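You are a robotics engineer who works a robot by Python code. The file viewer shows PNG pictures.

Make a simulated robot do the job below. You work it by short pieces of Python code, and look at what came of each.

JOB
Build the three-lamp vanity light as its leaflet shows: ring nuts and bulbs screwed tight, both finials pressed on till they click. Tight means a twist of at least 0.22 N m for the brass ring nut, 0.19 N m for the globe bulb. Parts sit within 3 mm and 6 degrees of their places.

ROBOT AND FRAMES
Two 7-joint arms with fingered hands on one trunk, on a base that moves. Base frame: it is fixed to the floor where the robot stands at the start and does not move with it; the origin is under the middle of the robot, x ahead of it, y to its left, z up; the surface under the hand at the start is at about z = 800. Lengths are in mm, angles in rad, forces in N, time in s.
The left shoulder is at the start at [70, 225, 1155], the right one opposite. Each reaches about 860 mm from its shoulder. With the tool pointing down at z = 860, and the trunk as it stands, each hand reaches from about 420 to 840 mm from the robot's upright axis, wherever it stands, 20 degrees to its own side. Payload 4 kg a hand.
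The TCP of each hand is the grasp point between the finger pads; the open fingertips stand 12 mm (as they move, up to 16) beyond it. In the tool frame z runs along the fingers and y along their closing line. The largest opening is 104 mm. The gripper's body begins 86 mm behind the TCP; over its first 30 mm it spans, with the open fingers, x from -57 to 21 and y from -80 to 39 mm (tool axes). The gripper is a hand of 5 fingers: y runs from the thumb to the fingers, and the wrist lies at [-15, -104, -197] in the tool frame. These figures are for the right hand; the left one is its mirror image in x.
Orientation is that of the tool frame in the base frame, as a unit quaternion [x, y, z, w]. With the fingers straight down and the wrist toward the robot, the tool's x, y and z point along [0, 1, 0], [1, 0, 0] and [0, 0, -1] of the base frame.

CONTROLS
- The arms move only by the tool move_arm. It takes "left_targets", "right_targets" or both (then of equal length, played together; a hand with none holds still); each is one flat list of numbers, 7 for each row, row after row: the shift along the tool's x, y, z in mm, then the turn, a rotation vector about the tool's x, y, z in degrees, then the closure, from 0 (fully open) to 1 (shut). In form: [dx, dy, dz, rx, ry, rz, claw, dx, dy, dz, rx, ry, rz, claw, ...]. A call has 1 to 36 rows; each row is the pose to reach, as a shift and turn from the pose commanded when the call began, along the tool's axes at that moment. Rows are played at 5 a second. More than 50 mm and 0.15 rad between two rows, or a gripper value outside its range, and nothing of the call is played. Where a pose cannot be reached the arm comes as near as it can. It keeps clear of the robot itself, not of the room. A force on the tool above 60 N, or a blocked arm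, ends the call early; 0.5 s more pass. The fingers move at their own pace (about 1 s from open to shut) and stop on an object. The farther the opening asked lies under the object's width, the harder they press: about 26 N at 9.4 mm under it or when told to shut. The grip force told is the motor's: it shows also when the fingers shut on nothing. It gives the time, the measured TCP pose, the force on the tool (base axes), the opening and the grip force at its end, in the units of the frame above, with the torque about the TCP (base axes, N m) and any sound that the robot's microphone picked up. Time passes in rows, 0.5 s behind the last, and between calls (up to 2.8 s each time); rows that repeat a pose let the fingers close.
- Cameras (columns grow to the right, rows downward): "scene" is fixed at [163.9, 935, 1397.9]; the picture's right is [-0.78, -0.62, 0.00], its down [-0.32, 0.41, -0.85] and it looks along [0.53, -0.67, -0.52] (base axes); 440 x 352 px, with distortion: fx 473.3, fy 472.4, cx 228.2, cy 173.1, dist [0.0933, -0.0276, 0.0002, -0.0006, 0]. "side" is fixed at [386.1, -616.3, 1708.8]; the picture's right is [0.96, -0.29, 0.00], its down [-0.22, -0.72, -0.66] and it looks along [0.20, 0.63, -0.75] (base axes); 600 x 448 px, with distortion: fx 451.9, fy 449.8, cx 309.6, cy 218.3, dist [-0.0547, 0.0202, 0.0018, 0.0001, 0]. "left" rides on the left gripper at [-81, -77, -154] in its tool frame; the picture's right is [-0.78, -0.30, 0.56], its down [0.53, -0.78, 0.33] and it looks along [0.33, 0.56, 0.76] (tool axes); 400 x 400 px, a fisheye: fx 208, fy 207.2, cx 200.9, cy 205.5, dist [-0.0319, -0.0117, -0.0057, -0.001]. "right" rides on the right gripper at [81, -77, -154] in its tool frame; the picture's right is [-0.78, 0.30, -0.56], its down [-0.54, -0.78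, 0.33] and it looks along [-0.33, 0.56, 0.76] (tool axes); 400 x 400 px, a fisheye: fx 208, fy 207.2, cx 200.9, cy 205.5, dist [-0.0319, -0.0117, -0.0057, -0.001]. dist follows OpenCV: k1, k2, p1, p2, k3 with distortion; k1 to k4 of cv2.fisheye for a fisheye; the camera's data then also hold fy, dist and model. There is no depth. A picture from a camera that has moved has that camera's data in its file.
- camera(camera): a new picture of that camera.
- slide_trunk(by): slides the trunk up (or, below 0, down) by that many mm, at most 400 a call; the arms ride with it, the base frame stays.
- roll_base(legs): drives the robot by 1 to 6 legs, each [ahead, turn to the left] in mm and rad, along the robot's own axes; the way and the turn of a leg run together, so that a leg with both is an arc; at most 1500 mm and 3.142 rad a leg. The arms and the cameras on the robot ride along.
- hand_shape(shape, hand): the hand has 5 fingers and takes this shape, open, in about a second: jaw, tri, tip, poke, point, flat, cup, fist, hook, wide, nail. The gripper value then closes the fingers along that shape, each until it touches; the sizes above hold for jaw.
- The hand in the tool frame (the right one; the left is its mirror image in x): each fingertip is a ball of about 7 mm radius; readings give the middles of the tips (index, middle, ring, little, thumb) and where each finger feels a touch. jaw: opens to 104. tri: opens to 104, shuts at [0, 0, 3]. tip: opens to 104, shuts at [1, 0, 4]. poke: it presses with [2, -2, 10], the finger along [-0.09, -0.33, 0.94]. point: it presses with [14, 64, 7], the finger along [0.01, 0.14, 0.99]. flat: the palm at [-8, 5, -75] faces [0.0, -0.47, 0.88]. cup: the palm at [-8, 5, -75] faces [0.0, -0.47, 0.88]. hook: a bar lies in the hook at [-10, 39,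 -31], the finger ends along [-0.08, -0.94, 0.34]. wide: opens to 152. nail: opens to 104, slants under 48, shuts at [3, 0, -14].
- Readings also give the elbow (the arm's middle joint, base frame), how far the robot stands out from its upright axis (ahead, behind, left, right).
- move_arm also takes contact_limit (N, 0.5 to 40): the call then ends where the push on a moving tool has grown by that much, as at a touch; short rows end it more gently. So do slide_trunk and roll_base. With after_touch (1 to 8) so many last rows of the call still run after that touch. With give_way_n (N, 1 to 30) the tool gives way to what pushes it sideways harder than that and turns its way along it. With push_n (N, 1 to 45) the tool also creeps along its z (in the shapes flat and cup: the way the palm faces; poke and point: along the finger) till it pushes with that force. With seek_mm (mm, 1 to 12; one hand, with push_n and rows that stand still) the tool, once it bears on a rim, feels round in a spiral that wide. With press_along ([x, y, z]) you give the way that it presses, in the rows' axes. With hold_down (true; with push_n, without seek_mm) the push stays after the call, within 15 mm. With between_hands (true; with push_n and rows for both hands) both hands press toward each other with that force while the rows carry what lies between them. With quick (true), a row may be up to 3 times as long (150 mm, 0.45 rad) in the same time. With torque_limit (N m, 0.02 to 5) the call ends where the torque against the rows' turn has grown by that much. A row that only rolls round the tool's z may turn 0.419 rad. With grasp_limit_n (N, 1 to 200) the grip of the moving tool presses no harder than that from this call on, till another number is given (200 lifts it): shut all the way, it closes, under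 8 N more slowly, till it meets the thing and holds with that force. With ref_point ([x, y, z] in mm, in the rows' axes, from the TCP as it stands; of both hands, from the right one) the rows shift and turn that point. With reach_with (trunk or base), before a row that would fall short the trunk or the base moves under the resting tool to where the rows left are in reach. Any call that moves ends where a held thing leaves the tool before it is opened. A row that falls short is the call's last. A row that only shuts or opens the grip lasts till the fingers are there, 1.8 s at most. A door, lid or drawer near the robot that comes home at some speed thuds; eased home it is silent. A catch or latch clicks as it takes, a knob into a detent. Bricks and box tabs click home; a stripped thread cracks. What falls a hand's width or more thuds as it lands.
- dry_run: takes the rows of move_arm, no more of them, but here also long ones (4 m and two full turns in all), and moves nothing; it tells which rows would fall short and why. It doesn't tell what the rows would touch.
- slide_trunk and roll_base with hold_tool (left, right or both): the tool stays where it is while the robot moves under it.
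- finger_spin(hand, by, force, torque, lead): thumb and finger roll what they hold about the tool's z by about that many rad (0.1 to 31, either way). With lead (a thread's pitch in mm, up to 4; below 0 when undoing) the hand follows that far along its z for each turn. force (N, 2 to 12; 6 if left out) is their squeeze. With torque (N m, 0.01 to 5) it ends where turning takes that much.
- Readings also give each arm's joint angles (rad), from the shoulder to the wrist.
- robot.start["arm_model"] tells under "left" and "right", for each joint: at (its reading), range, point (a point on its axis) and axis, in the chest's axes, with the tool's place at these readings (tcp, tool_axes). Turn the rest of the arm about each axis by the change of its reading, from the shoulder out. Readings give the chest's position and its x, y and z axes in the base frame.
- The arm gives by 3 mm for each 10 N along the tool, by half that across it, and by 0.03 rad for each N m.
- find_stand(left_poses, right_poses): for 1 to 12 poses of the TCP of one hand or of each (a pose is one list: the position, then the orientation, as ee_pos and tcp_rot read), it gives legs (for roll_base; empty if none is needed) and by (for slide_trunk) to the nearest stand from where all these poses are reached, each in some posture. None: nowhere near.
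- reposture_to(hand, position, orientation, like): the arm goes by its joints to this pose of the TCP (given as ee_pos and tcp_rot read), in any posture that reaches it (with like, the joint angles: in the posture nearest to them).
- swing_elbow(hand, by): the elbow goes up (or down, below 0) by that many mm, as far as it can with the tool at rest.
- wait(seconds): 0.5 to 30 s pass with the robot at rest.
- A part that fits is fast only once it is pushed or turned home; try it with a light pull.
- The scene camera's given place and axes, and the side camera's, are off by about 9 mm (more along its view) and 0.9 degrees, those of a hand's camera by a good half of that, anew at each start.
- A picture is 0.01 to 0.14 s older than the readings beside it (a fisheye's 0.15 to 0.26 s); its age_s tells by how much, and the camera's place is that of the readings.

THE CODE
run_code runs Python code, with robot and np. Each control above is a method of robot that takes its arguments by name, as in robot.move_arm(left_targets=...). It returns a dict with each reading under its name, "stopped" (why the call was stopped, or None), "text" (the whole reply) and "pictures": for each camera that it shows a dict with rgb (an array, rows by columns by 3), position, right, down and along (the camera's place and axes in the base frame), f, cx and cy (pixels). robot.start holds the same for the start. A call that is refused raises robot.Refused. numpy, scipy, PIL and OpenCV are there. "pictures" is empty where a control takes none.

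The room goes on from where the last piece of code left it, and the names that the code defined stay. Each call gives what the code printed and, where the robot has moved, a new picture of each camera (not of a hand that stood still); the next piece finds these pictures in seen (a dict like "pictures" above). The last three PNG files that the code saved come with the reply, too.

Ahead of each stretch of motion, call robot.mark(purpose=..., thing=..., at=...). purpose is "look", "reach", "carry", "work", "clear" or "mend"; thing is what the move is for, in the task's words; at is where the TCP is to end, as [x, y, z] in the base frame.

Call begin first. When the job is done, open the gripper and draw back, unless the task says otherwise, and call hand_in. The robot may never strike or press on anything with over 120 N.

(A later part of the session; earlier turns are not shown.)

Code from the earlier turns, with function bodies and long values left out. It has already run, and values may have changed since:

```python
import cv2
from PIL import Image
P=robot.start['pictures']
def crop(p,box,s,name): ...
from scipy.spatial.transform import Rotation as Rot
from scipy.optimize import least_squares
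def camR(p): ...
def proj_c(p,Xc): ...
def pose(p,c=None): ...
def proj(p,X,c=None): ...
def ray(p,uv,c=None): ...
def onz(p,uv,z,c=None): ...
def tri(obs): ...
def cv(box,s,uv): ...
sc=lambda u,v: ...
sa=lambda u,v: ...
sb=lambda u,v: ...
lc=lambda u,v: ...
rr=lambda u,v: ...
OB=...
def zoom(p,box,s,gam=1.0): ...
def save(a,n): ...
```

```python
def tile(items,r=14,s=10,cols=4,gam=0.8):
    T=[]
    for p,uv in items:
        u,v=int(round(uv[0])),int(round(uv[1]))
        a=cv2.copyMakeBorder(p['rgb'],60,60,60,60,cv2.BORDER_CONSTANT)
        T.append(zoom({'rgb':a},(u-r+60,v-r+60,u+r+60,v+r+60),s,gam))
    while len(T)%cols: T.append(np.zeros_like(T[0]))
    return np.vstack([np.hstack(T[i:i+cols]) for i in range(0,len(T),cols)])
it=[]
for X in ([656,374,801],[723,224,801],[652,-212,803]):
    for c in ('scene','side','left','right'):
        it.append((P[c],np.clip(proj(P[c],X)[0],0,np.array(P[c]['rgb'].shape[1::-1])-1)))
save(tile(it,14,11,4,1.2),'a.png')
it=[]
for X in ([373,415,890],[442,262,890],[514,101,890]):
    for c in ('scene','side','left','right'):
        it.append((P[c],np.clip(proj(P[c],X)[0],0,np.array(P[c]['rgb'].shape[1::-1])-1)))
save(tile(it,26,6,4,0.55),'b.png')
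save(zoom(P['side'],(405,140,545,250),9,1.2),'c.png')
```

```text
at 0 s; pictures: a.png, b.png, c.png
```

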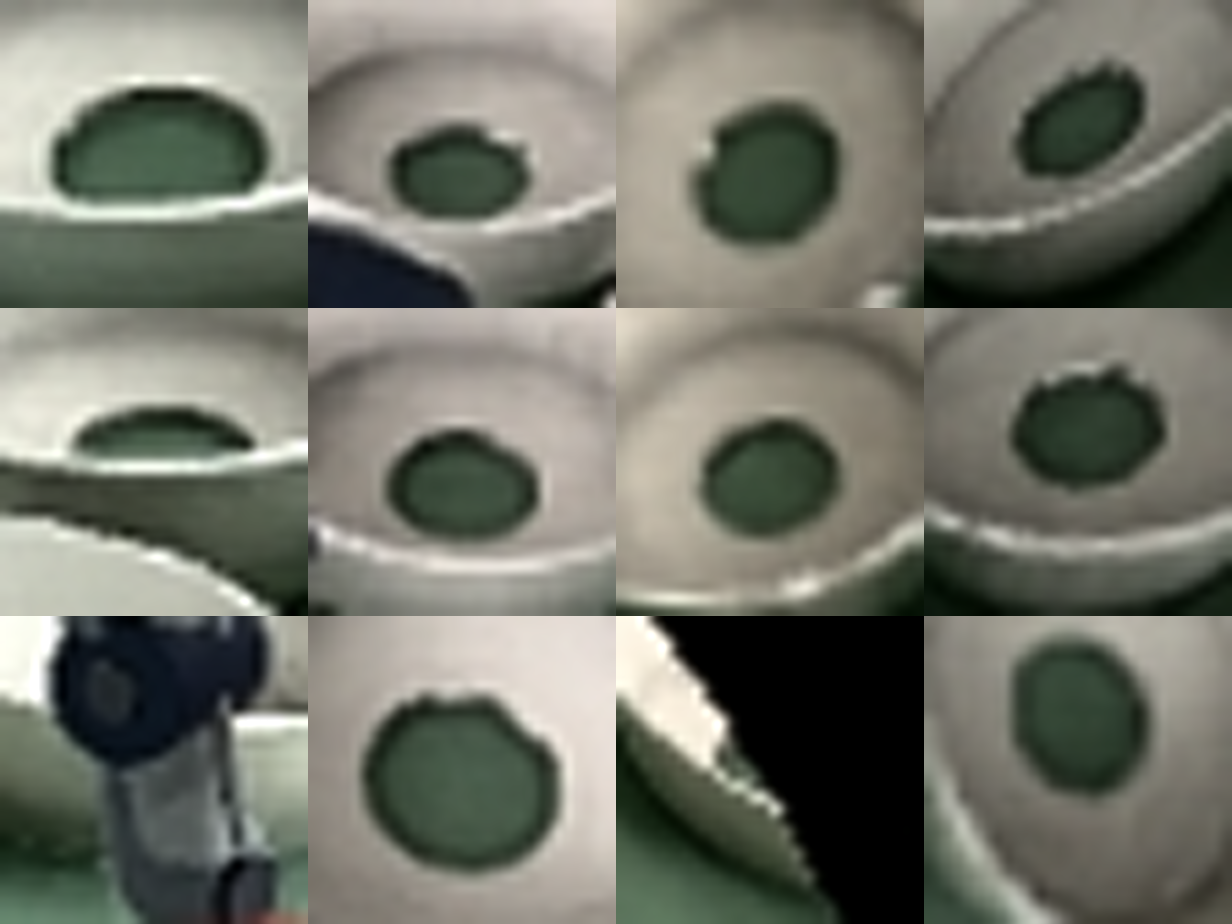

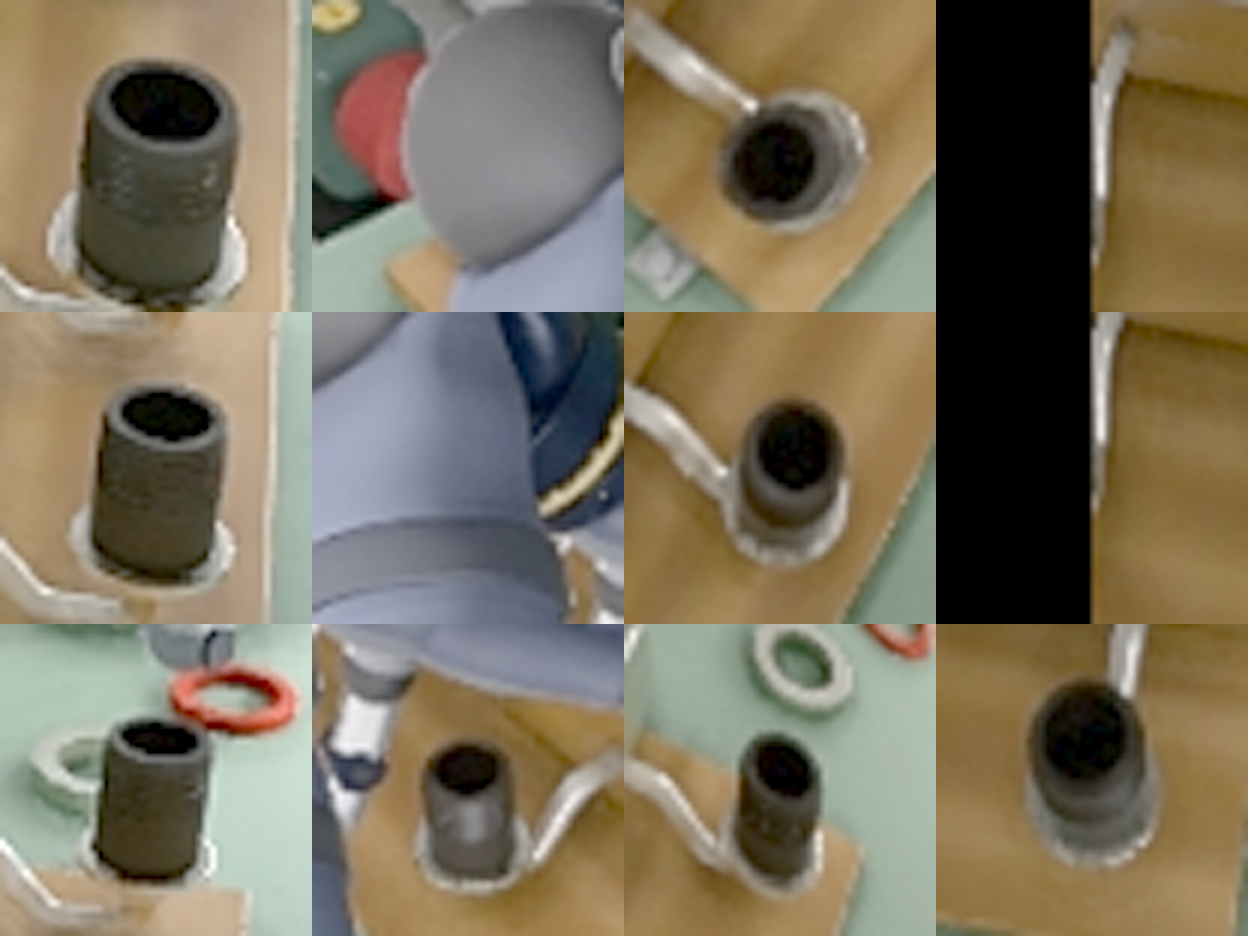

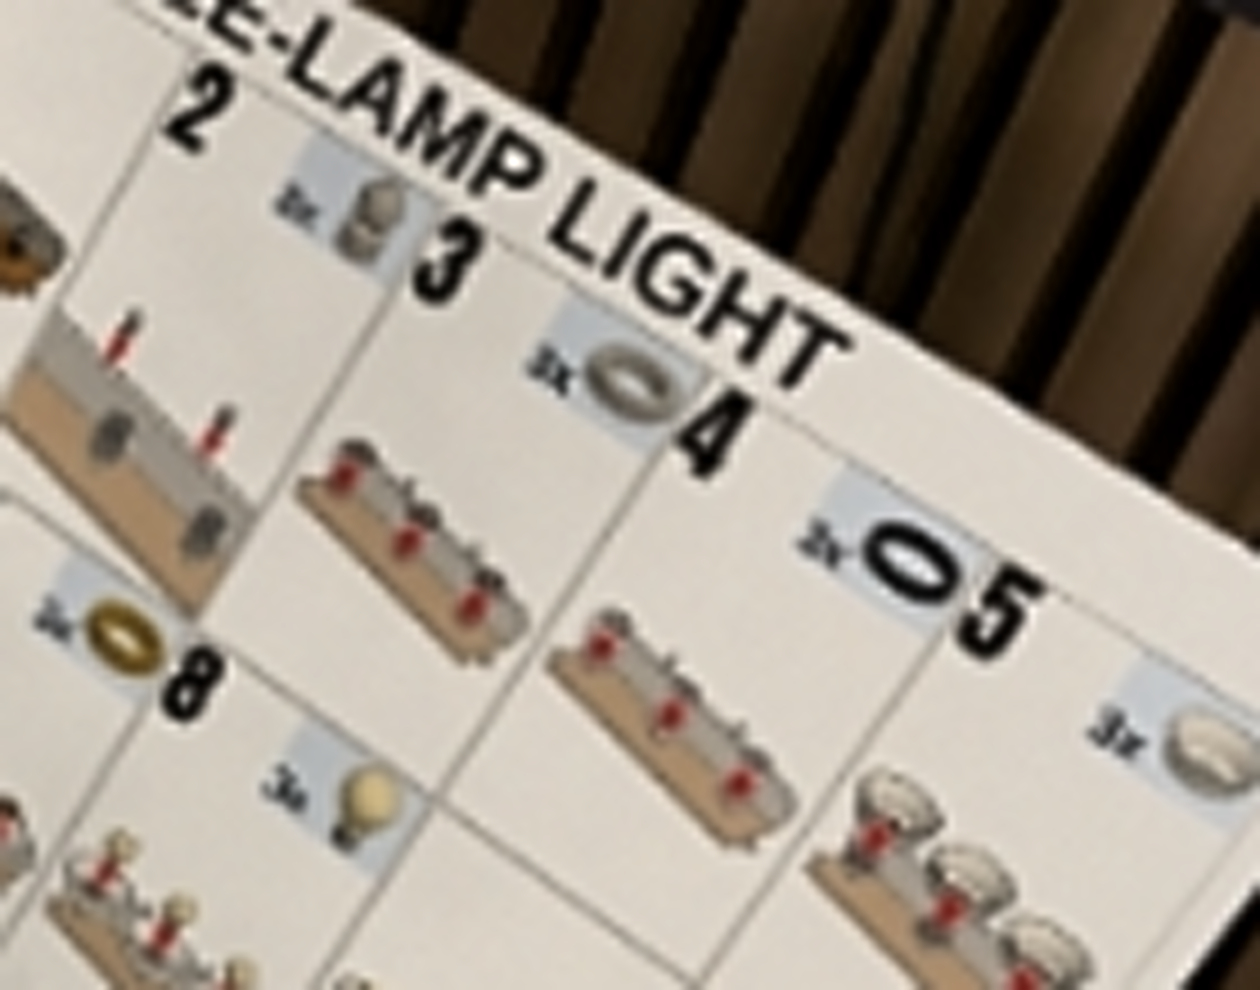

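```python
lib = r'''
import numpy as np, cv2
from scipy.ndimage import map_coordinates
from scipy.spatial import ConvexHull
TH=np.linspace(0,2*np.pi,40,endpoint=False)
def circ(x,y,z,r,th=TH): return np.c_[x+r*np.cos(th),y+r*np.sin(th),np.full(len(th),float(z))]
def edge_search(img,uv,n,w=2.5,mode='col',sign=0):
    # returns offset along n of the strongest colour edge, and its strength
    ts=np.arange(-w-1,w+1.001,0.25)
    pts=uv[:,None,:]+ts[None,:,None]*n[:,None,:]
    tg=np.c_[-n[:,1],n[:,0]]
    S=0
    for k in (-0.6,0,0.6):
        q=pts+k*tg[:,None,:]
        S=S+np.stack([map_coordinates(img[...,c],[q[...,1],q[...,0]],order=1,mode='nearest') for c in range(img.shape[2])],-1)/3
    G=S[:,6:]-S[:,:-6]; tt=ts[3:-3]
    if sign: g=np.maximum(sign*G.sum(-1)/np.sqrt(G.shape[-1]),0)
    else: g=np.linalg.norm(G,axis=-1)
    i=g.argmax(1); off=np.zeros(len(uv)); st=g.max(1)
    for j in range(len(uv)):
        if i[j] in (0,len(tt)-1): st[j]=0; continue
        a=i[j]; b=i[j]
        while a>0 and g[j,a-1]>0.6*st[j] and g[j,a-1]<=g[j,a]+1e-6: a-=1
        while b<len(tt)-1 and g[j,b+1]>0.6*st[j] and g[j,b+1]<=g[j,b]+1e-6: b+=1
        ww=g[j,a:b+1]-0.6*st[j]; off[j]=(ww*tt[a:b+1]).sum()/max(ww.sum(),1e-9)
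    return off,st
'''
exec(lib)
# first a point bundle adjustment to take out the gross camera errors
OB['brassB']['right']=cv((0,70),5,(212,73)); OB['steelB']['right']=cv((0,70),5,(364,102)); OB['redB']['right']=cv((0,70),5,(492,142))
OB['shA']['right']=cv((0,70),5,(137,240)); OB['shB']['right']=cv((0,70),5,(380,284)); OB['shC']['right']=cv((0,70),5,(986,826))
OB['blackB']['right']=cv((0,70),5,(605,487)); OB['blackC']['right']=cv((0,70),5,(789,551)); OB['brassC']['right']=cv((0,70),5,(965,576))
OB['steelC']['right']=cv((0,70),5,(623,742)); OB['redC']['right']=cv((0,70),5,(781,872)); OB['sock3']['right']=cv((0,70),5,(289,646)); OB['stud2']['right']=cv((0,70),5,(168,394))
OB['bc2']=dict(right=cv((0,70),5,(411,840)),side=sa(633,866),left=lc(866,380),scene=sc(1076,546))
OB['lf']=dict(right=cv((0,70),5,(525,350)),side=sa(1014,634))
names=list(OB); cams=['scene','side','left','right']
X0=np.array([tri([(P[c],uv) for c,uv in OB[k].items()])[0] for k in names])
SG={'scene':[5,5,9,.009,.009,.009],'side':[5,5,9,.009,.009,.009],'left':[3,3,5,.005,.005,.005],'right':[3,3,5,.005,.005,.005]}
HH={'brass':9,'red':3,'steel':10,'black':4,'sh':1.5}
def res(x):
    C=x[:24].reshape(4,6); zt=x[24]; X=x[25:].reshape(-1,3); r=[]
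    for i,k in enumerate(names):
        for c,uv in OB[k].items(): r+=list((proj(P[c],X[i],C[cams.index(c)])[0]-uv)/0.35)
        if k[:-1] in HH: r.append((X[i,2]-zt-HH[k[:-1]])/1.5)
    for j,c in enumerate(cams): r+=list(C[j]/SG[c])
    r.append((zt-800)/2)
    return np.array(r)
s=least_squares(res,np.r_[np.zeros(24),800,X0.ravel()],loss='soft_l1',x_scale='jac')
CC=dict(zip(cams,s.x[:24].reshape(4,6))); XX=dict(zip(names,s.x[25:].reshape(-1,3)))
print(s.cost,s.x[24])
for c in cams: print(c,CC[c][:3],np.degrees(CC[c][3:]))
for k in names: print(k,XX[k],np.array([proj(P[c],XX[k],CC[c])[0]-uv for c,uv in OB[k].items()]).ravel())
```

```text
27.433420734139226 800.2453824810117
scene [0.11 1.53 6.53] [ 0.01 -0.12  0.62]
side [ 1.25 -6.27 -8.46] [ 0.08  0.07 -0.54]
left [-0.84  0.01  1.71] [ 0.46 -0.2  -0.06]
right [-0.24  2.59  1.77] [-0.29 -0.06 -0.12]
brassA [740.29 618.87 808.71] [-0.06 -0.09 -0.17  0.08]
redA [668.11 579.58 805.15] [-0.05  0.11 -0.13  0.18  0.02 -0.24]
steelA [600.01 528.18 810.12] [-0.04 -0.1  -0.06  0.19 -0.08  0.09]
blackA [530.04 469.79 804.33] [-0.01  0.    0.02  0.  ]
brassB [778.06 456.87 808.76] [ 0.12  0.03  0.1  -0.06 -0.07  0.02 -0.01 -0.09]
steelB [821.66 338.92 808.88] [ 0.01 -0.15 -0.12 -0.02 -0.28 -0.11 -0.01  0.24]
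redB [856.26 252.2  803.25] [ 0.05  0.01 -0.11  0.    0.03  0.03]
blackB [701.94  51.56 803.94] [ 0.11  0.08  0.06 -0.19 -0.01  0.01  0.08  0.04]
blackC [733.18 -46.44 803.74] [-0.04 -0.03 -0.05 -0.09  0.07  0.08  0.13 -0.01]
brassC [ 784.28 -139.    807.59] [-0.04 -0.06 -0.01 -0.15  0.13 -0.1   0.03  0.07]
steelC [592.21 -22.03 809.78] [-0.21  0.09 -0.19 -0.33 -0.04  0.01]
redC [ 579.99 -115.7   803.92] [ 0.1   0.1   0.02  0.05 -0.35 -0.1  -0.05  0.05]
shA [658.26 376.69 804.06] [-0.02  0.2   0.23  0.02  0.4   0.06 -0.08 -0.22]
shB [725.92 226.51 802.76] [ 0.25  0.15  0.1   0.15 -0.17 -0.11]
shC [ 658.93 -206.74  802.39] [ 0.06  0.05 -0.12  0.02]
sock1 [377.29 416.62 906.34] [ 0.2   0.05 -0.19 -0.2 ]
sock2 [447.18 260.9  904.98] [ 0.06  0.02 -0.06 -0.04]
sock3 [516.65 104.78 903.69] [ 0.58  0.1   0.26  0.14  0.71  0.01 -0.03 -0.52]
stud1 [495.21 375.53 895.32] [-0.47 -0.18  0.46  0.43]
stud2 [564.58 219.05 894.86] [-0.04 -0.05 -0.28 -0.22 -0.14  0.44]
fin1 [515.59 535.95 823.67] [ 0.28  0.09 -0.54 -0.16  0.16  0.04]
fin2 [550.74 376.69 823.49] [-0.25 -0.14  0.3   0.29]
bulb1 [ 857.36 -269.99  862.64] [-0.04 -0.04 -0.03  0.03]
bulb2 [ 777.23 -305.48  863.59] [ 0.34  0.2   0.17 -0.14]
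bulb3 [ 695.11 -342.94  866.21] [-0.28 -0.15 -0.15  0.11]
tc1 [767.3  703.54 798.45] [ 0.06  0.06  0.13 -0.16]
tc2 [248.85 471.37 799.66] [-0.32  0.   -0.08 -0.26]
bc1 [319.54 448.17 812.99] [-0.1   0.    0.18  0.12  0.   -0.05]
bc2 [502.92  36.82 810.52] [ 0.47 -0.03 -0.56 -0.07  0.18  0.27 -0.49 -0.06]
lf [741.16 132.48 806.08] [-0.01  0.1   0.06 -0.09]
at 0 s; pictures: none, as the robot has not moved
```

```python
lib2 = r'''
# parameters by name; circles are (xname,yname,[z terms],rname,rule,sign)
def circles(ob):
    k=ob[:-1]; x,y=ob+'.x',ob+'.y'
    if k in('red','brass','black'):
        t=['zt',k+'.h']; b=['zt',k+'.b']
        return [(x,y,t,k+'.R','far',0),(x,y,b,k+'.R','near',0),(x,y,t,k+'.r','near',0),(x,y,b,k+'.r','far2',0)]
    if k=='steel':
        t=['zt','steel.h']; return [(x,y,t,'steel.R','all',0),(x,y,t,'steel.r','all',0)]
    if k=='sh':
        return [(x,y,['zt','sh.h'],'sh.R','far3',-1),(x,y,['zt','sh.t'],'sh.r','near',1),(x,y,['zt'],'sh.r','far',1)]
    if k=='sock':
        return [(x,y,['zt','sock.h'],'sock.r','all',1),(x,y,['zt','sock.m'],'sock.R','side',1),(x,y,['zt','sock.m2'],'sock.R','side',1),(x,y,['zt','sock.h2'],'sock.R2','far2',1)]
    if k=='bulb':
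        return [(x,y,['zt','bulb.h'],'bulb.R','sphere',-1)]
def cpts(V,c,th,campos):
    x,y,z,r=V[c[0]],V[c[1]],sum(V[a] for a in c[2]),V[c[3]]
    if c[4]=='sphere':
        C=np.array([x,y,z]); d=C-campos; D=np.linalg.norm(d); d=d/D
        e1=np.array([0,0,1.])-d*d[2]; e1/=np.linalg.norm(e1); e2=np.cross(d,e1)
        return C-d*r*r/D+r*np.sqrt(1-r*r/D/D)*(np.cos(th)[:,None]*e1+np.sin(th)[:,None]*e2)
    return circ(x,y,z,r,th)
def cth(V,c,campos):
    a=np.arctan2(campos[1]-V[c[1]],campos[0]-V[c[0]]); L=np.linspace; r=np.radians
    return {'all':a+TH[::2],'near':a+r(L(-80,80,10)),'far':a+np.pi+r(L(-80,80,10)),'far2':a+np.pi+r(L(-50,50,6)),'far3':a+np.pi+r(L(-110,110,24)),
            'side':a+r(np.array([-88.,88.])),'sphere':r(L(-120,120,18))}[c[4]]
def camc(V,im):
    c=np.array([V[f'{im["cam"]}.{i}'] for i in range(6)])
    if im['id']+'#0' in V: c=c+np.array([V[f'{im["id"]}#{i}'] for i in range(6)])
    return c
def measure(V,im,w=2.0,minst=12):
    p=im['p']; c=camc(V,im); R,t=pose(p,c); img=p['rgb'].astype(np.float32); out=[]
    for ob in im['obs']:
        for ci in circles(ob):
            th=cth(V,ci,t); X=cpts(V,ci,th,t); uv=proj(p,X,c); tg=proj(p,cpts(V,ci,th+0.01,t),c)-uv
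            n=np.c_[tg[:,1],-tg[:,0]]; n/=np.linalg.norm(n,axis=1)[:,None]
            ctr=proj(p,[V[ci[0]],V[ci[1]],sum(V[a] for a in ci[2])],c)[0]
            n*=np.sign(((uv-ctr)*n).sum(1))[:,None]
            off,st=edge_search(img,uv,n,w,sign=ci[5]); ok=(st>minst)&(uv[:,0]>3)&(uv[:,1]>3)&(uv[:,0]<img.shape[1]-4)&(uv[:,1]<img.shape[0]-4)
            if p['model']=='fisheye': ok&=np.hypot(uv[:,0]-p['cx'],uv[:,1]-p['cy'])<205
            if 'mask' in im: ok&=~im['mask'](uv,ob)
            if ok.any(): out.append((ci,th[ok],(uv+off[:,None]*n)[ok],n[ok],ob))
    im['E']=out
def imres(V,im):
    p=im['p']; c=camc(V,im); R,t=pose(p,c); r=[]
    if im['E']:
        X=np.vstack([cpts(V,e[0],e[1],t) for e in im['E']]); uv=proj_c(p,(X-t)@R)
        r.append(((uv-np.vstack([e[2] for e in im['E']]))*np.vstack([e[3] for e in im['E']])).sum(1)/0.5)
    for nm,uv0,sg in im.get('pts',[]):
        r.append((proj_c(p,(np.array([V[nm+'.x'],V[nm+'.y'],V[nm+'.z']])-t)@R)[0]-uv0)/sg)
    return np.concatenate(r) if r else np.zeros(0)
def imdeps(V,im):
    s={f'{im["cam"]}.{i}' for i in range(6)}
    if im['id']+'#0' in V: s|={f'{im["id"]}#{i}' for i in range(6)}
    for e in im['E']: s|={e[0][0],e[0][1],e[0][3],*e[0][2]}
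    for nm,_,_ in im.get('pts',[]): s|={nm+'.x',nm+'.y',nm+'.z'}
    return s
def solve(V,ims,PR,free=None,it=6):
    deps=[imdeps(V,im) for im in ims]
    ks=sorted(set().union(*deps)); ks=[k for k in ks if free is None or free(k)]; ix={k:i for i,k in enumerate(ks)}
    for _ in range(it):
        H=np.zeros((len(ks),len(ks))); g=np.zeros(len(ks))
        for im,d in zip(ims,deps):
            r=imres(V,im); d=[k for k in d if k in ix]
            if not len(r) or not d: continue
            J=np.zeros((len(r),len(d)))
            for j,k in enumerate(d):
                e=1e-5 if k[-1] in '345' and k[-2] in '.#' else 1e-2
                V[k]+=e; J[:,j]=(imres(V,im)-r)/e; V[k]-=e
            w=1/(1+(r/1.0)**2); ii=[ix[k] for k in d]
            H[np.ix_(ii,ii)]+=J.T@(J*w[:,None]); g[ii]+=J.T@(w*r)
        for k in ks:
            m,sg=PR.get(k,(V[k],30.)); H[ix[k],ix[k]]+=1/sg**2; g[ix[k]]+=(V[k]-m)/sg**2
        dx=-np.linalg.solve(H,g)
        for k in ks: V[k]+=dx[ix[k]]
    return dict(zip(ks,np.sqrt(np.diag(np.linalg.inv(H)))))
def overlay(V,im,box,s,gam=0.8,extra=()):
    a=zoom(im['p'],box,s,gam).copy(); c=camc(V,im); R,t=pose(im['p'],c)
    f=lambda q:tuple(np.round((q+0.5-np.array(box[:2]))*s).astype(int).tolist())
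    for e in im.get('E',[]):
        for q in proj(im['p'],cpts(V,e[0],e[1],t),c): cv2.circle(a,f(q),1,(255,0,255),-1)
        for q in e[2]: cv2.circle(a,f(q),1,(0,255,255),-1)
    for X in extra:
        for q in proj(im['p'],X,c): cv2.circle(a,f(q),1,(255,255,0),-1)
    return a
'''
exec(lib2)
V={'zt':800.}; PR={'zt':(800,2.)}
for c in cams:
    for i in range(6): V[f'{c}.{i}']=CC[c][i]; PR[f'{c}.{i}']=(0,SG[c][i])
for k in names:
    for a,b in zip('xyz',XX[k]): V[k+'.'+a]=b
V.update({'red.h':5,'red.b':0.5,'red.R':25,'red.r':18,'brass.h':10,'brass.b':0.5,'brass.R':27,'brass.r':18,'black.h':6,'black.b':1,'black.R':26,'black.r':19,'steel.h':11,'steel.R':28,'steel.r':18,
 'sh.h':47,'sh.R':68,'sh.t':3,'sh.r':18,'sock.h':104,'sock.r':13,'sock.R':17,'sock.R2':16,'sock.h2':103,'sock.m':90,'sock.m2':75,'bulb.h':64,'bulb.R':28})
for k in('red','brass','black'): PR[k+'.b']=(0.7,0.3)
PR['sock.m']=(90,.01); PR['sock.m2']=(75,.01); PR['sock.h2']=(103,2)
IM=[]
OBS={'scene':'brassA redA steelA blackA brassB steelB redB blackC brassC redC shA shB sock1 sock2 sock3 bulb1',
'side':'brassA redA steelA brassB steelB blackB blackC brassC steelC redC shA shB shC sock3 bulb1 bulb2 bulb3',
'left':'redA steelA blackA brassB steelB blackB blackC brassC steelC shA shB sock1 sock2 sock3',
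'right':'brassB steelB blackB blackC brassC steelC redC shA shB shC sock3'}
for c in cams:
    im=dict(id=c+'0',cam=c,p=P[c],obs=OBS[c].split(),pts=[(k,OB[k][c],0.5) for k in('stud1','stud2','fin1','fin2','tc1','tc2','bc1','bc2','lf') if c in OB[k]]); IM.append(im)
for w in (3,2.5,2,1.5,1.5):
    for im in IM: measure(V,im,w)
    sd=solve(V,IM,PR,it=3)
print({k:round(v,2) for k,v in V.items() if k[-2:] not in('.x','.y','.z') and not (k[-1].isdigit() and k[-2]=='.')})
for c in cams: cc=camc(V,dict(cam=c,id='')); print(c,cc[:3],np.degrees(cc[3:]))
for k in names: print(k,np.array([V[k+'.x'],V[k+'.y']]),round(sd[k+'.x'],2),round(V[k+'.z'],1) if k+'.z' in sd else '')
save(overlay(V,IM[0],(55,130,375,330),4),'a.png'); save(overlay(V,IM[1],(240,95,500,410),4),'b.png'); save(overlay(V,IM[2],(180,70,400,310),5),'c.png')
```

```text
{'zt': np.float64(800.93), 'red.h': np.float64(5.02), 'red.b': np.float64(0.4), 'red.R': np.float64(26.68), 'red.r': np.float64(17.91), 'brass.h': np.float64(10.86), 'brass.b': np.float64(0.54), 'brass.R': np.float64(27.68), 'brass.r': np.float64(18.31), 'black.h': np.float64(6.41), 'black.b': np.float64(0.35), 'black.R': np.float64(26.08), 'black.r': np.float64(18.2), 'steel.h': np.float64(10.78), 'steel.R': np.float64(28.98), 'steel.r': np.float64(18.97), 'sh.h': np.float64(47.43), 'sh.R': np.float64(72.97), 'sh.t': np.float64(5.21), 'sh.r': np.float64(20.77), 'sock.h': np.float64(105.21), 'sock.r': np.float64(14.85), 'sock.R': np.float64(18.6), 'sock.R2': np.float64(16.57), 'sock.h2': np.float64(102.72), 'sock.m': np.float64(90.0), 'sock.m2': np.float64(75.0), 'bulb.h': np.float64(65.06), 'bulb.R': np.float64(27.78)}
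scene [-1.01  3.5   6.28] [ 0.24 -0.14  0.58]
side [ 1.07 -4.17 -6.78] [ 0.22  0.18 -0.77]
left [-1.95 -0.15  3.84] [ 0.55 -0.02 -0.26]
right [0.11 3.94 3.84] [ 0.07 -0.02 -0.09]
brassA [741.67 619.26] 2.64 
redA [669.53 579.25] 2.47 
steelA [601.66 527.33] 2.3 
blackA [531.06 470.37] 2.19 
brassB [779.93 457.67] 2.57 
steelB [823.78 338.87] 2.62 
redB [854.77 256.16] 2.77 
blackB [703.8   50.94] 2.32 
blackC [735.54 -46.88] 2.43 
brassC [ 786.17 -138.72] 2.62 
steelC [594.54 -23.31] 2.18 
redC [ 582.12 -115.53] 2.24 
shA [659.52 376.14] 2.26 
shB [727.18 225.26] 2.33 
shC [ 661.18 -206.6 ] 2.41 
sock1 [379.35 415.47] 2.15 
sock2 [448.47 259.21] 2.04 
sock3 [518.47 103.8 ] 2.04 
stud1 [496.88 375.28] 2.34 895.9
stud2 [566.42 218.33] 2.21 895.3
fin1 [517.37 535.88] 2.38 823.9
fin2 [552.6  376.18] 2.44 824.0
bulb1 [ 858.3  -269.91] 2.94 
bulb2 [ 778.82 -305.52] 2.79 
bulb3 [ 698.54 -341.64] 2.65 
tc1 [768.4  703.87] 3.13 799.4
tc2 [250.92 470.31] 2.68 798.8
bc1 [321.5  447.24] 2.31 812.4
bc2 [504.95  35.87] 2.24 811.9
lf [742.92 132.34] 3.07 807.2
at 0 s; pictures: a.png, b.png, c.png
```

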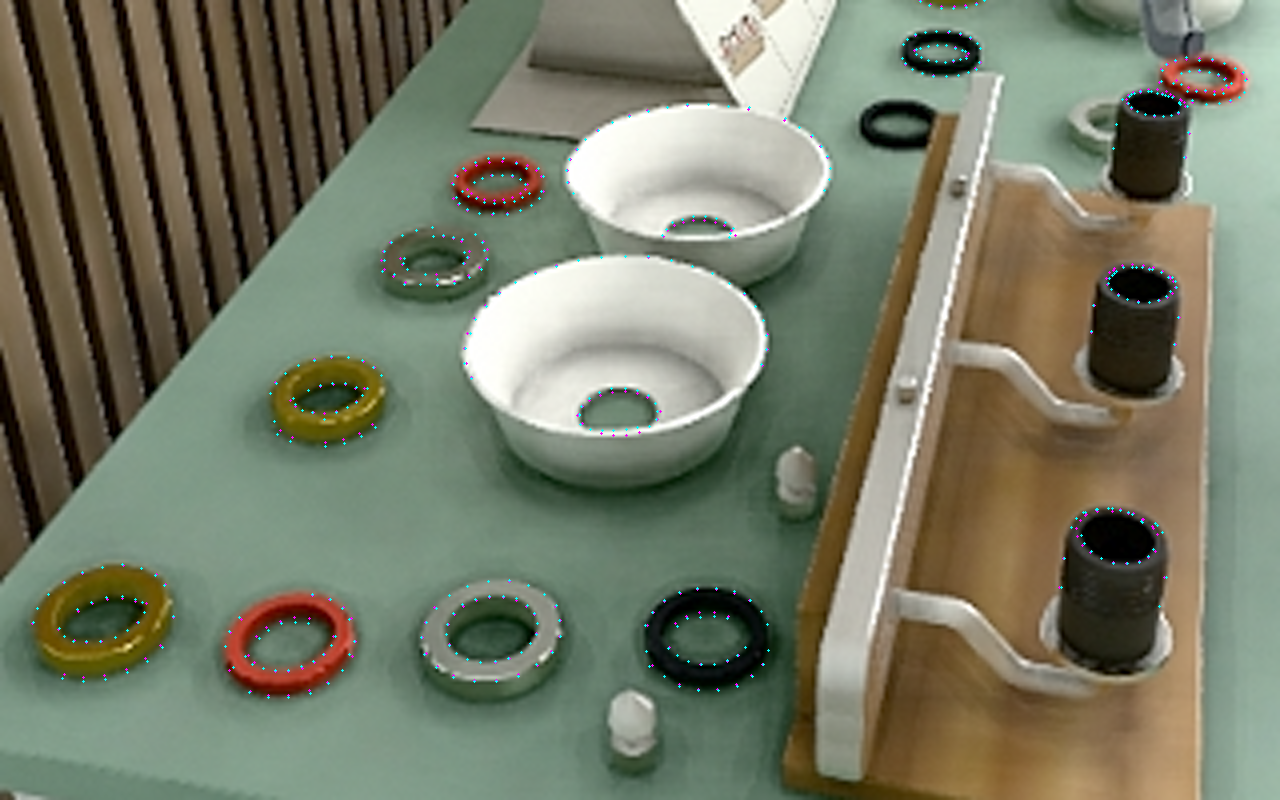

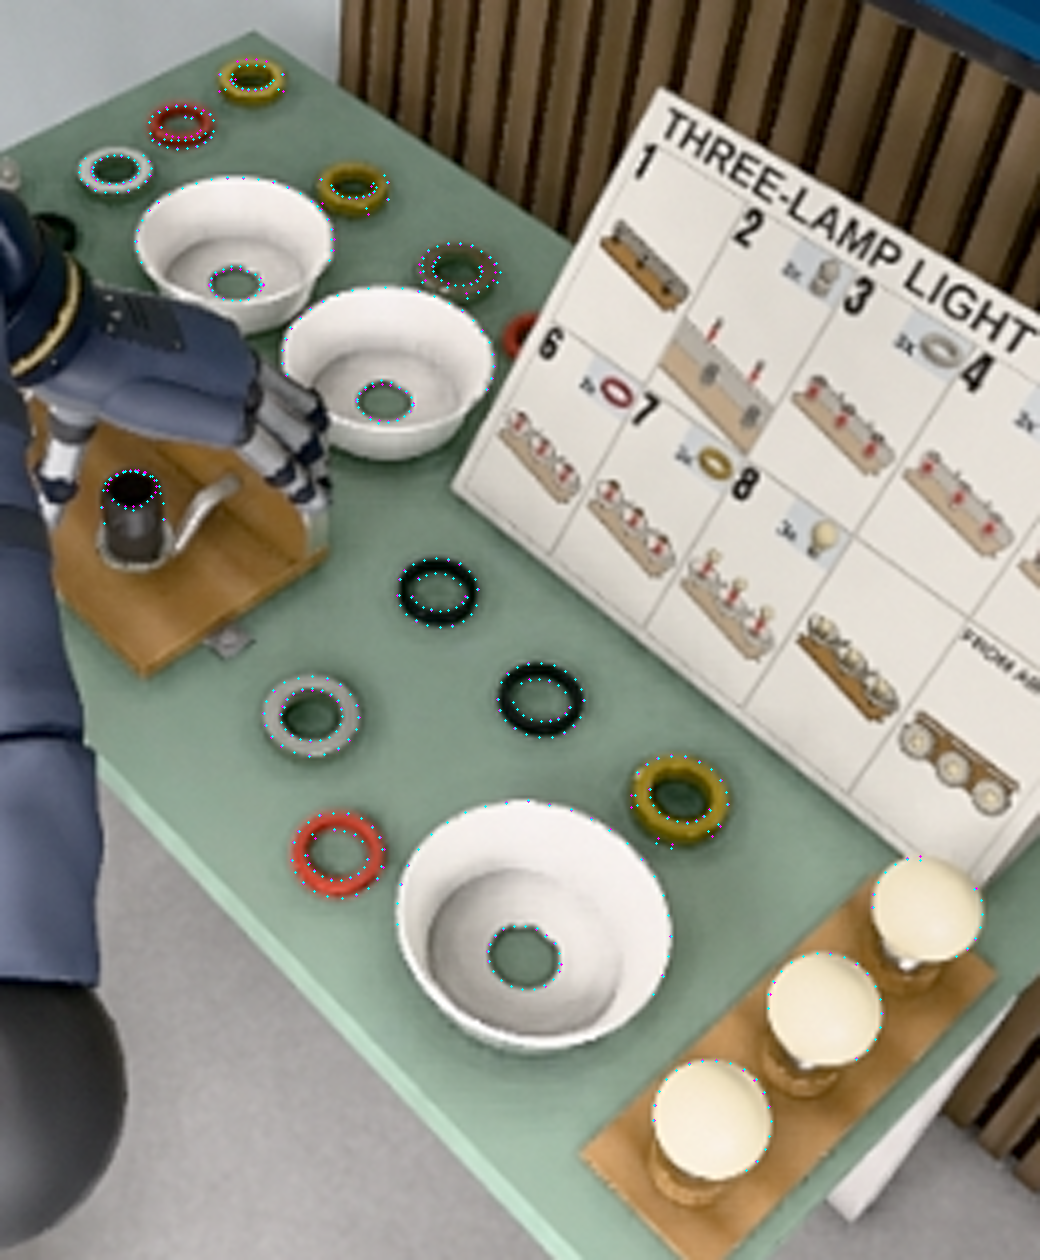

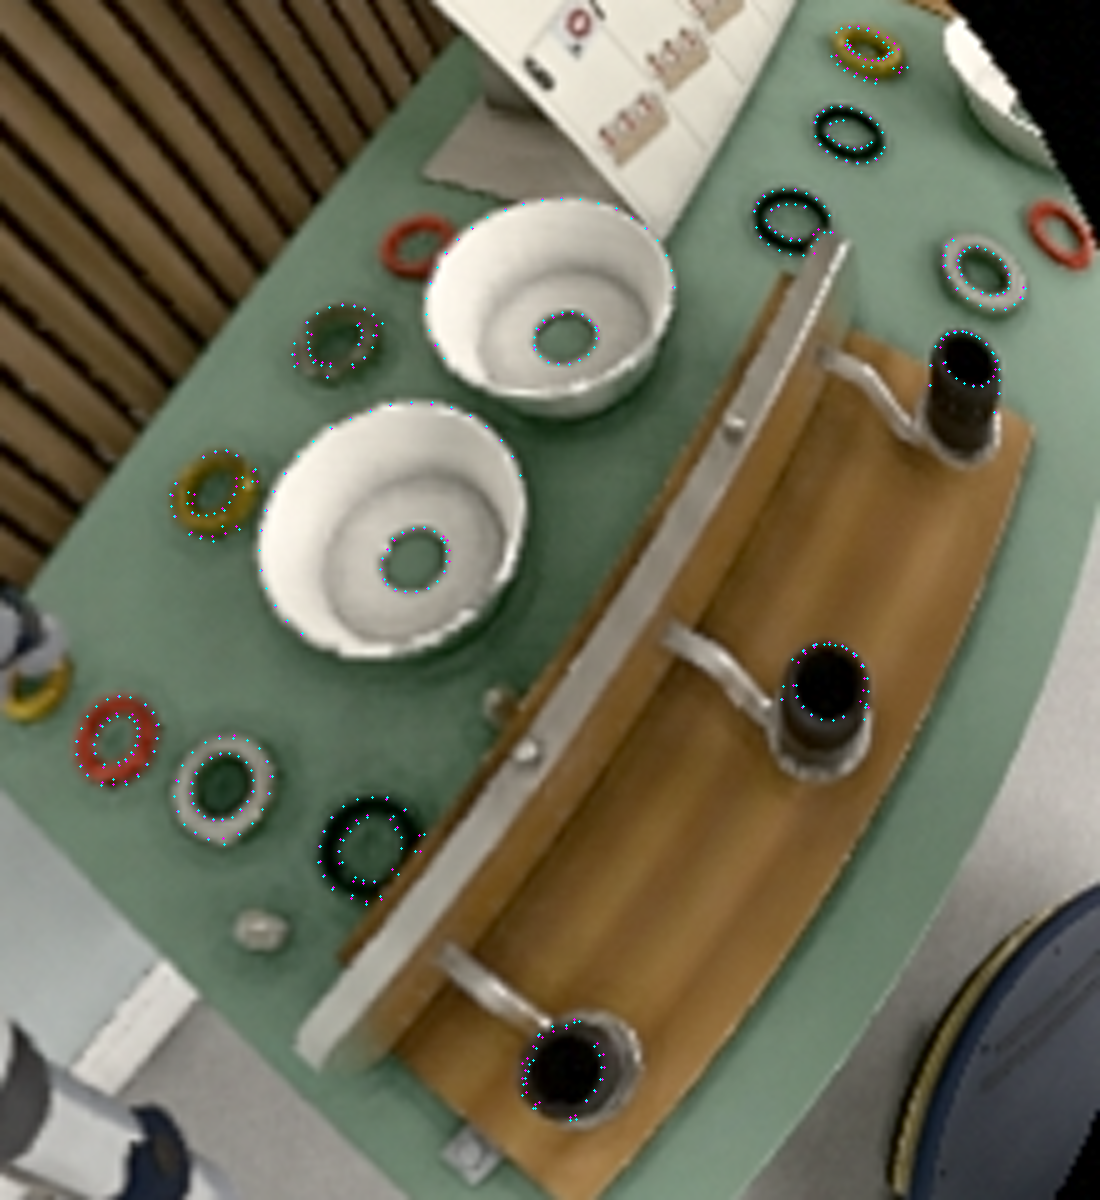

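```python
def C_(c): return camc(V,dict(cam=c,id=''))
def T2(**kw): 
    X,r=tri([(P[c],np.array(uv,float),C_(c)) for c,uv in kw.items()]); return X,np.array(r).ravel()
d=np.array([V['sock1.x']-V['sock3.x'],V['sock1.y']-V['sock3.y']]); ANG=np.arctan2(-d[0],d[1]); print('ang',np.degrees(ANG),np.linalg.norm(d))
EU=np.array([np.cos(ANG),np.sin(ANG),0]); EV=np.array([-np.sin(ANG),np.cos(ANG),0]); EZ=np.array([0,0,1.])
uvz=lambda X:np.array([X@EU,X@EV,X[2]])
def pos(k,z=None): return np.array([V[k+'.x'],V[k+'.y'],V.get(k+'.z',0) if z is None else z])
for k in names: print(k,uvz(pos(k))[:2],end='; ')
print()
lfa=lambda u,v:cv((345,105),5,(u,v))
for n,kw in dict(tv=dict(scene=sc(163,240),side=(364,45)),lfTL=dict(scene=sc(545,180),side=lfa(300,62),right=cv((95,25),6,(348,48))),lfTR=dict(scene=sc(688,45),side=lfa(1092,542),right=cv((95,25),6,(1097,463))),
   lfBL=dict(right=cv((0,70),5,(525,350)),side=sa(1014,634)),foot=dict(scene=sc(520,485),left=lc(379,179))).items():
    X,r=T2(**kw); print(n,X,uvz(X),r)
# height along a vertical through a known xy
def hz(c,uv,k):
    t,v=ray(P[c],uv,C_(c)); v=v[0]; q=pos(k)[:2]-t[:2]; s=q@v[:2]/(v[:2]@v[:2]); X=t+s*v; return X[2],np.cross(np.r_[v[:2],0]/np.linalg.norm(v[:2]),np.r_[X[:2]-pos(k)[:2],0])[2]
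za=lambda u,v:cv((195,190),7,(u,v))
print('flange',hz('scene',za(840,685),'sock1'),hz('scene',za(1072,698),'sock1'))
print('thread',hz('scene',za(875,625),'sock1'),hz('scene',za(1055,632),'sock1'))
print('fin1',[hz('scene',za(*q),'fin1') for q in[(126,787),(83,838),(167,838),(87,905),(168,905)]])
print('fin2',[hz('scene',za(*q),'fin2') for q in[(413,361),(379,405),(449,405),(382,468),(448,468)]])
print('stud',[hz('scene',za(*q),'stud1') for q in[(607,238),(588,252),(625,252),(587,275),(623,275)]])
save(tile([(P[c],proj(P[c],pos(k,z),C_(c))[0]) for c,k,z in[('scene','fin1',815),('scene','fin2',815),('scene','stud1',893),('scene','stud2',893),('left','stud1',893),('right','stud2',893)]],16,12,3,1),'a.png')
save(zoom(P['scene'],(270,65,380,125),10),'b.png')
save(zoom(P['side'],(0,60,300,448),3),'c.png')
```

```text
ang 24.055240333344134 341.31125031399716
brassA [929.68 263.16]; redA [847.5  256.03]; steelA [764.36 236.28]; blackA [676.67 213.05]; brassB [898.75 100.01]; steelB [890.37 -26.35]; redB [ 884.95 -114.51]; blackB [ 663.44 -240.36]; blackC [ 652.55 -342.63]; brassC [ 661.35 -447.13]; steelC [ 533.4  -263.63]; redC [ 484.48 -342.78]; shA [755.56  74.64]; shB [755.85 -90.72]; shC [ 519.55 -458.16]; sock1 [515.76 224.76]; sock2 [515.18  53.89]; sock3 [ 515.76 -116.55]; stud1 [606.7  140.15]; stud2 [606.22 -31.52]; fin1 [690.87 278.45]; fin2 [657.94 118.26]; bulb1 [ 673.74 -596.33]; bulb2 [ 586.64 -596.44]; bulb3 [ 498.62 -596.71]; tc1 [988.58 329.53]; tc2 [420.84 327.18]; bc1 [475.88 277.35]; bc2 [ 475.71 -173.07]; lf [ 732.35 -181.98]; 
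tv [ 890.03  499.14 1103.09] [1016.19   93.   1103.09] [ 0.82  1.01  0.32 -0.69]
lfTL [ 880.91  195.69 1065.22] [ 884.17 -180.38 1065.22] [ 0.06 -0.07  0.08 -0.52 -0.13  0.45]
lfTR [1051.   -188.65 1066.59] [ 882.83 -600.67 1066.59] [-0.37 -0.21 -0.34 -0.23  0.11  0.44]
lfBL [742.92 132.34 807.23] [ 732.35 -181.98  807.23] [-0.  0.  0. -0.]
foot [920.17 209.18 801.16] [ 925.52 -184.07  801.16] [-0.08 -0.11  0.06  0.07]
flange (np.float64(851.8164563349508), np.float64(23.970685979985596)) (np.float64(861.4429964774092), np.float64(-25.090925192436785))
thread (np.float64(870.9300003260563), np.float64(17.910593755118136)) (np.float64(878.8680281016703), np.float64(-19.59805049006341))
fin1 [(np.float64(836.8987665739803), np.float64(-0.4717129278969203)), (np.float64(822.0241525825263), np.float64(9.534889233728848)), (np.float64(820.6108057144581), np.float64(-9.243913249504786)), (np.float64(800.772262118598), np.float64(9.303162457573748)), (np.float64(799.3468036997364), np.float64(-9.053297371629597))]
fin2 [(np.float64(835.7746583779135), np.float64(-0.055473166638319)), (np.float64(820.7040224011105), np.float64(8.629132596053529)), (np.float64(821.5076318137982), np.float64(-9.73897926028813)), (np.float64(799.0949038846564), np.float64(7.582656102851063)), (np.float64(799.9287925692765), np.float64(-9.945841395702343))]
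stud [(np.float64(901.2035266786696), np.float64(0.09280596228512547)), (np.float64(896.5734124296673), np.float64(4.460985507951188)), (np.float64(897.4044381300098), np.float64(-4.415269286304859)), (np.float64(889.5501265501639), np.float64(4.400375830004975)), (np.float64(890.3752853118009), np.float64(-4.2740985323728005))]
at 0 s; pictures: a.png, b.png, c.png
```

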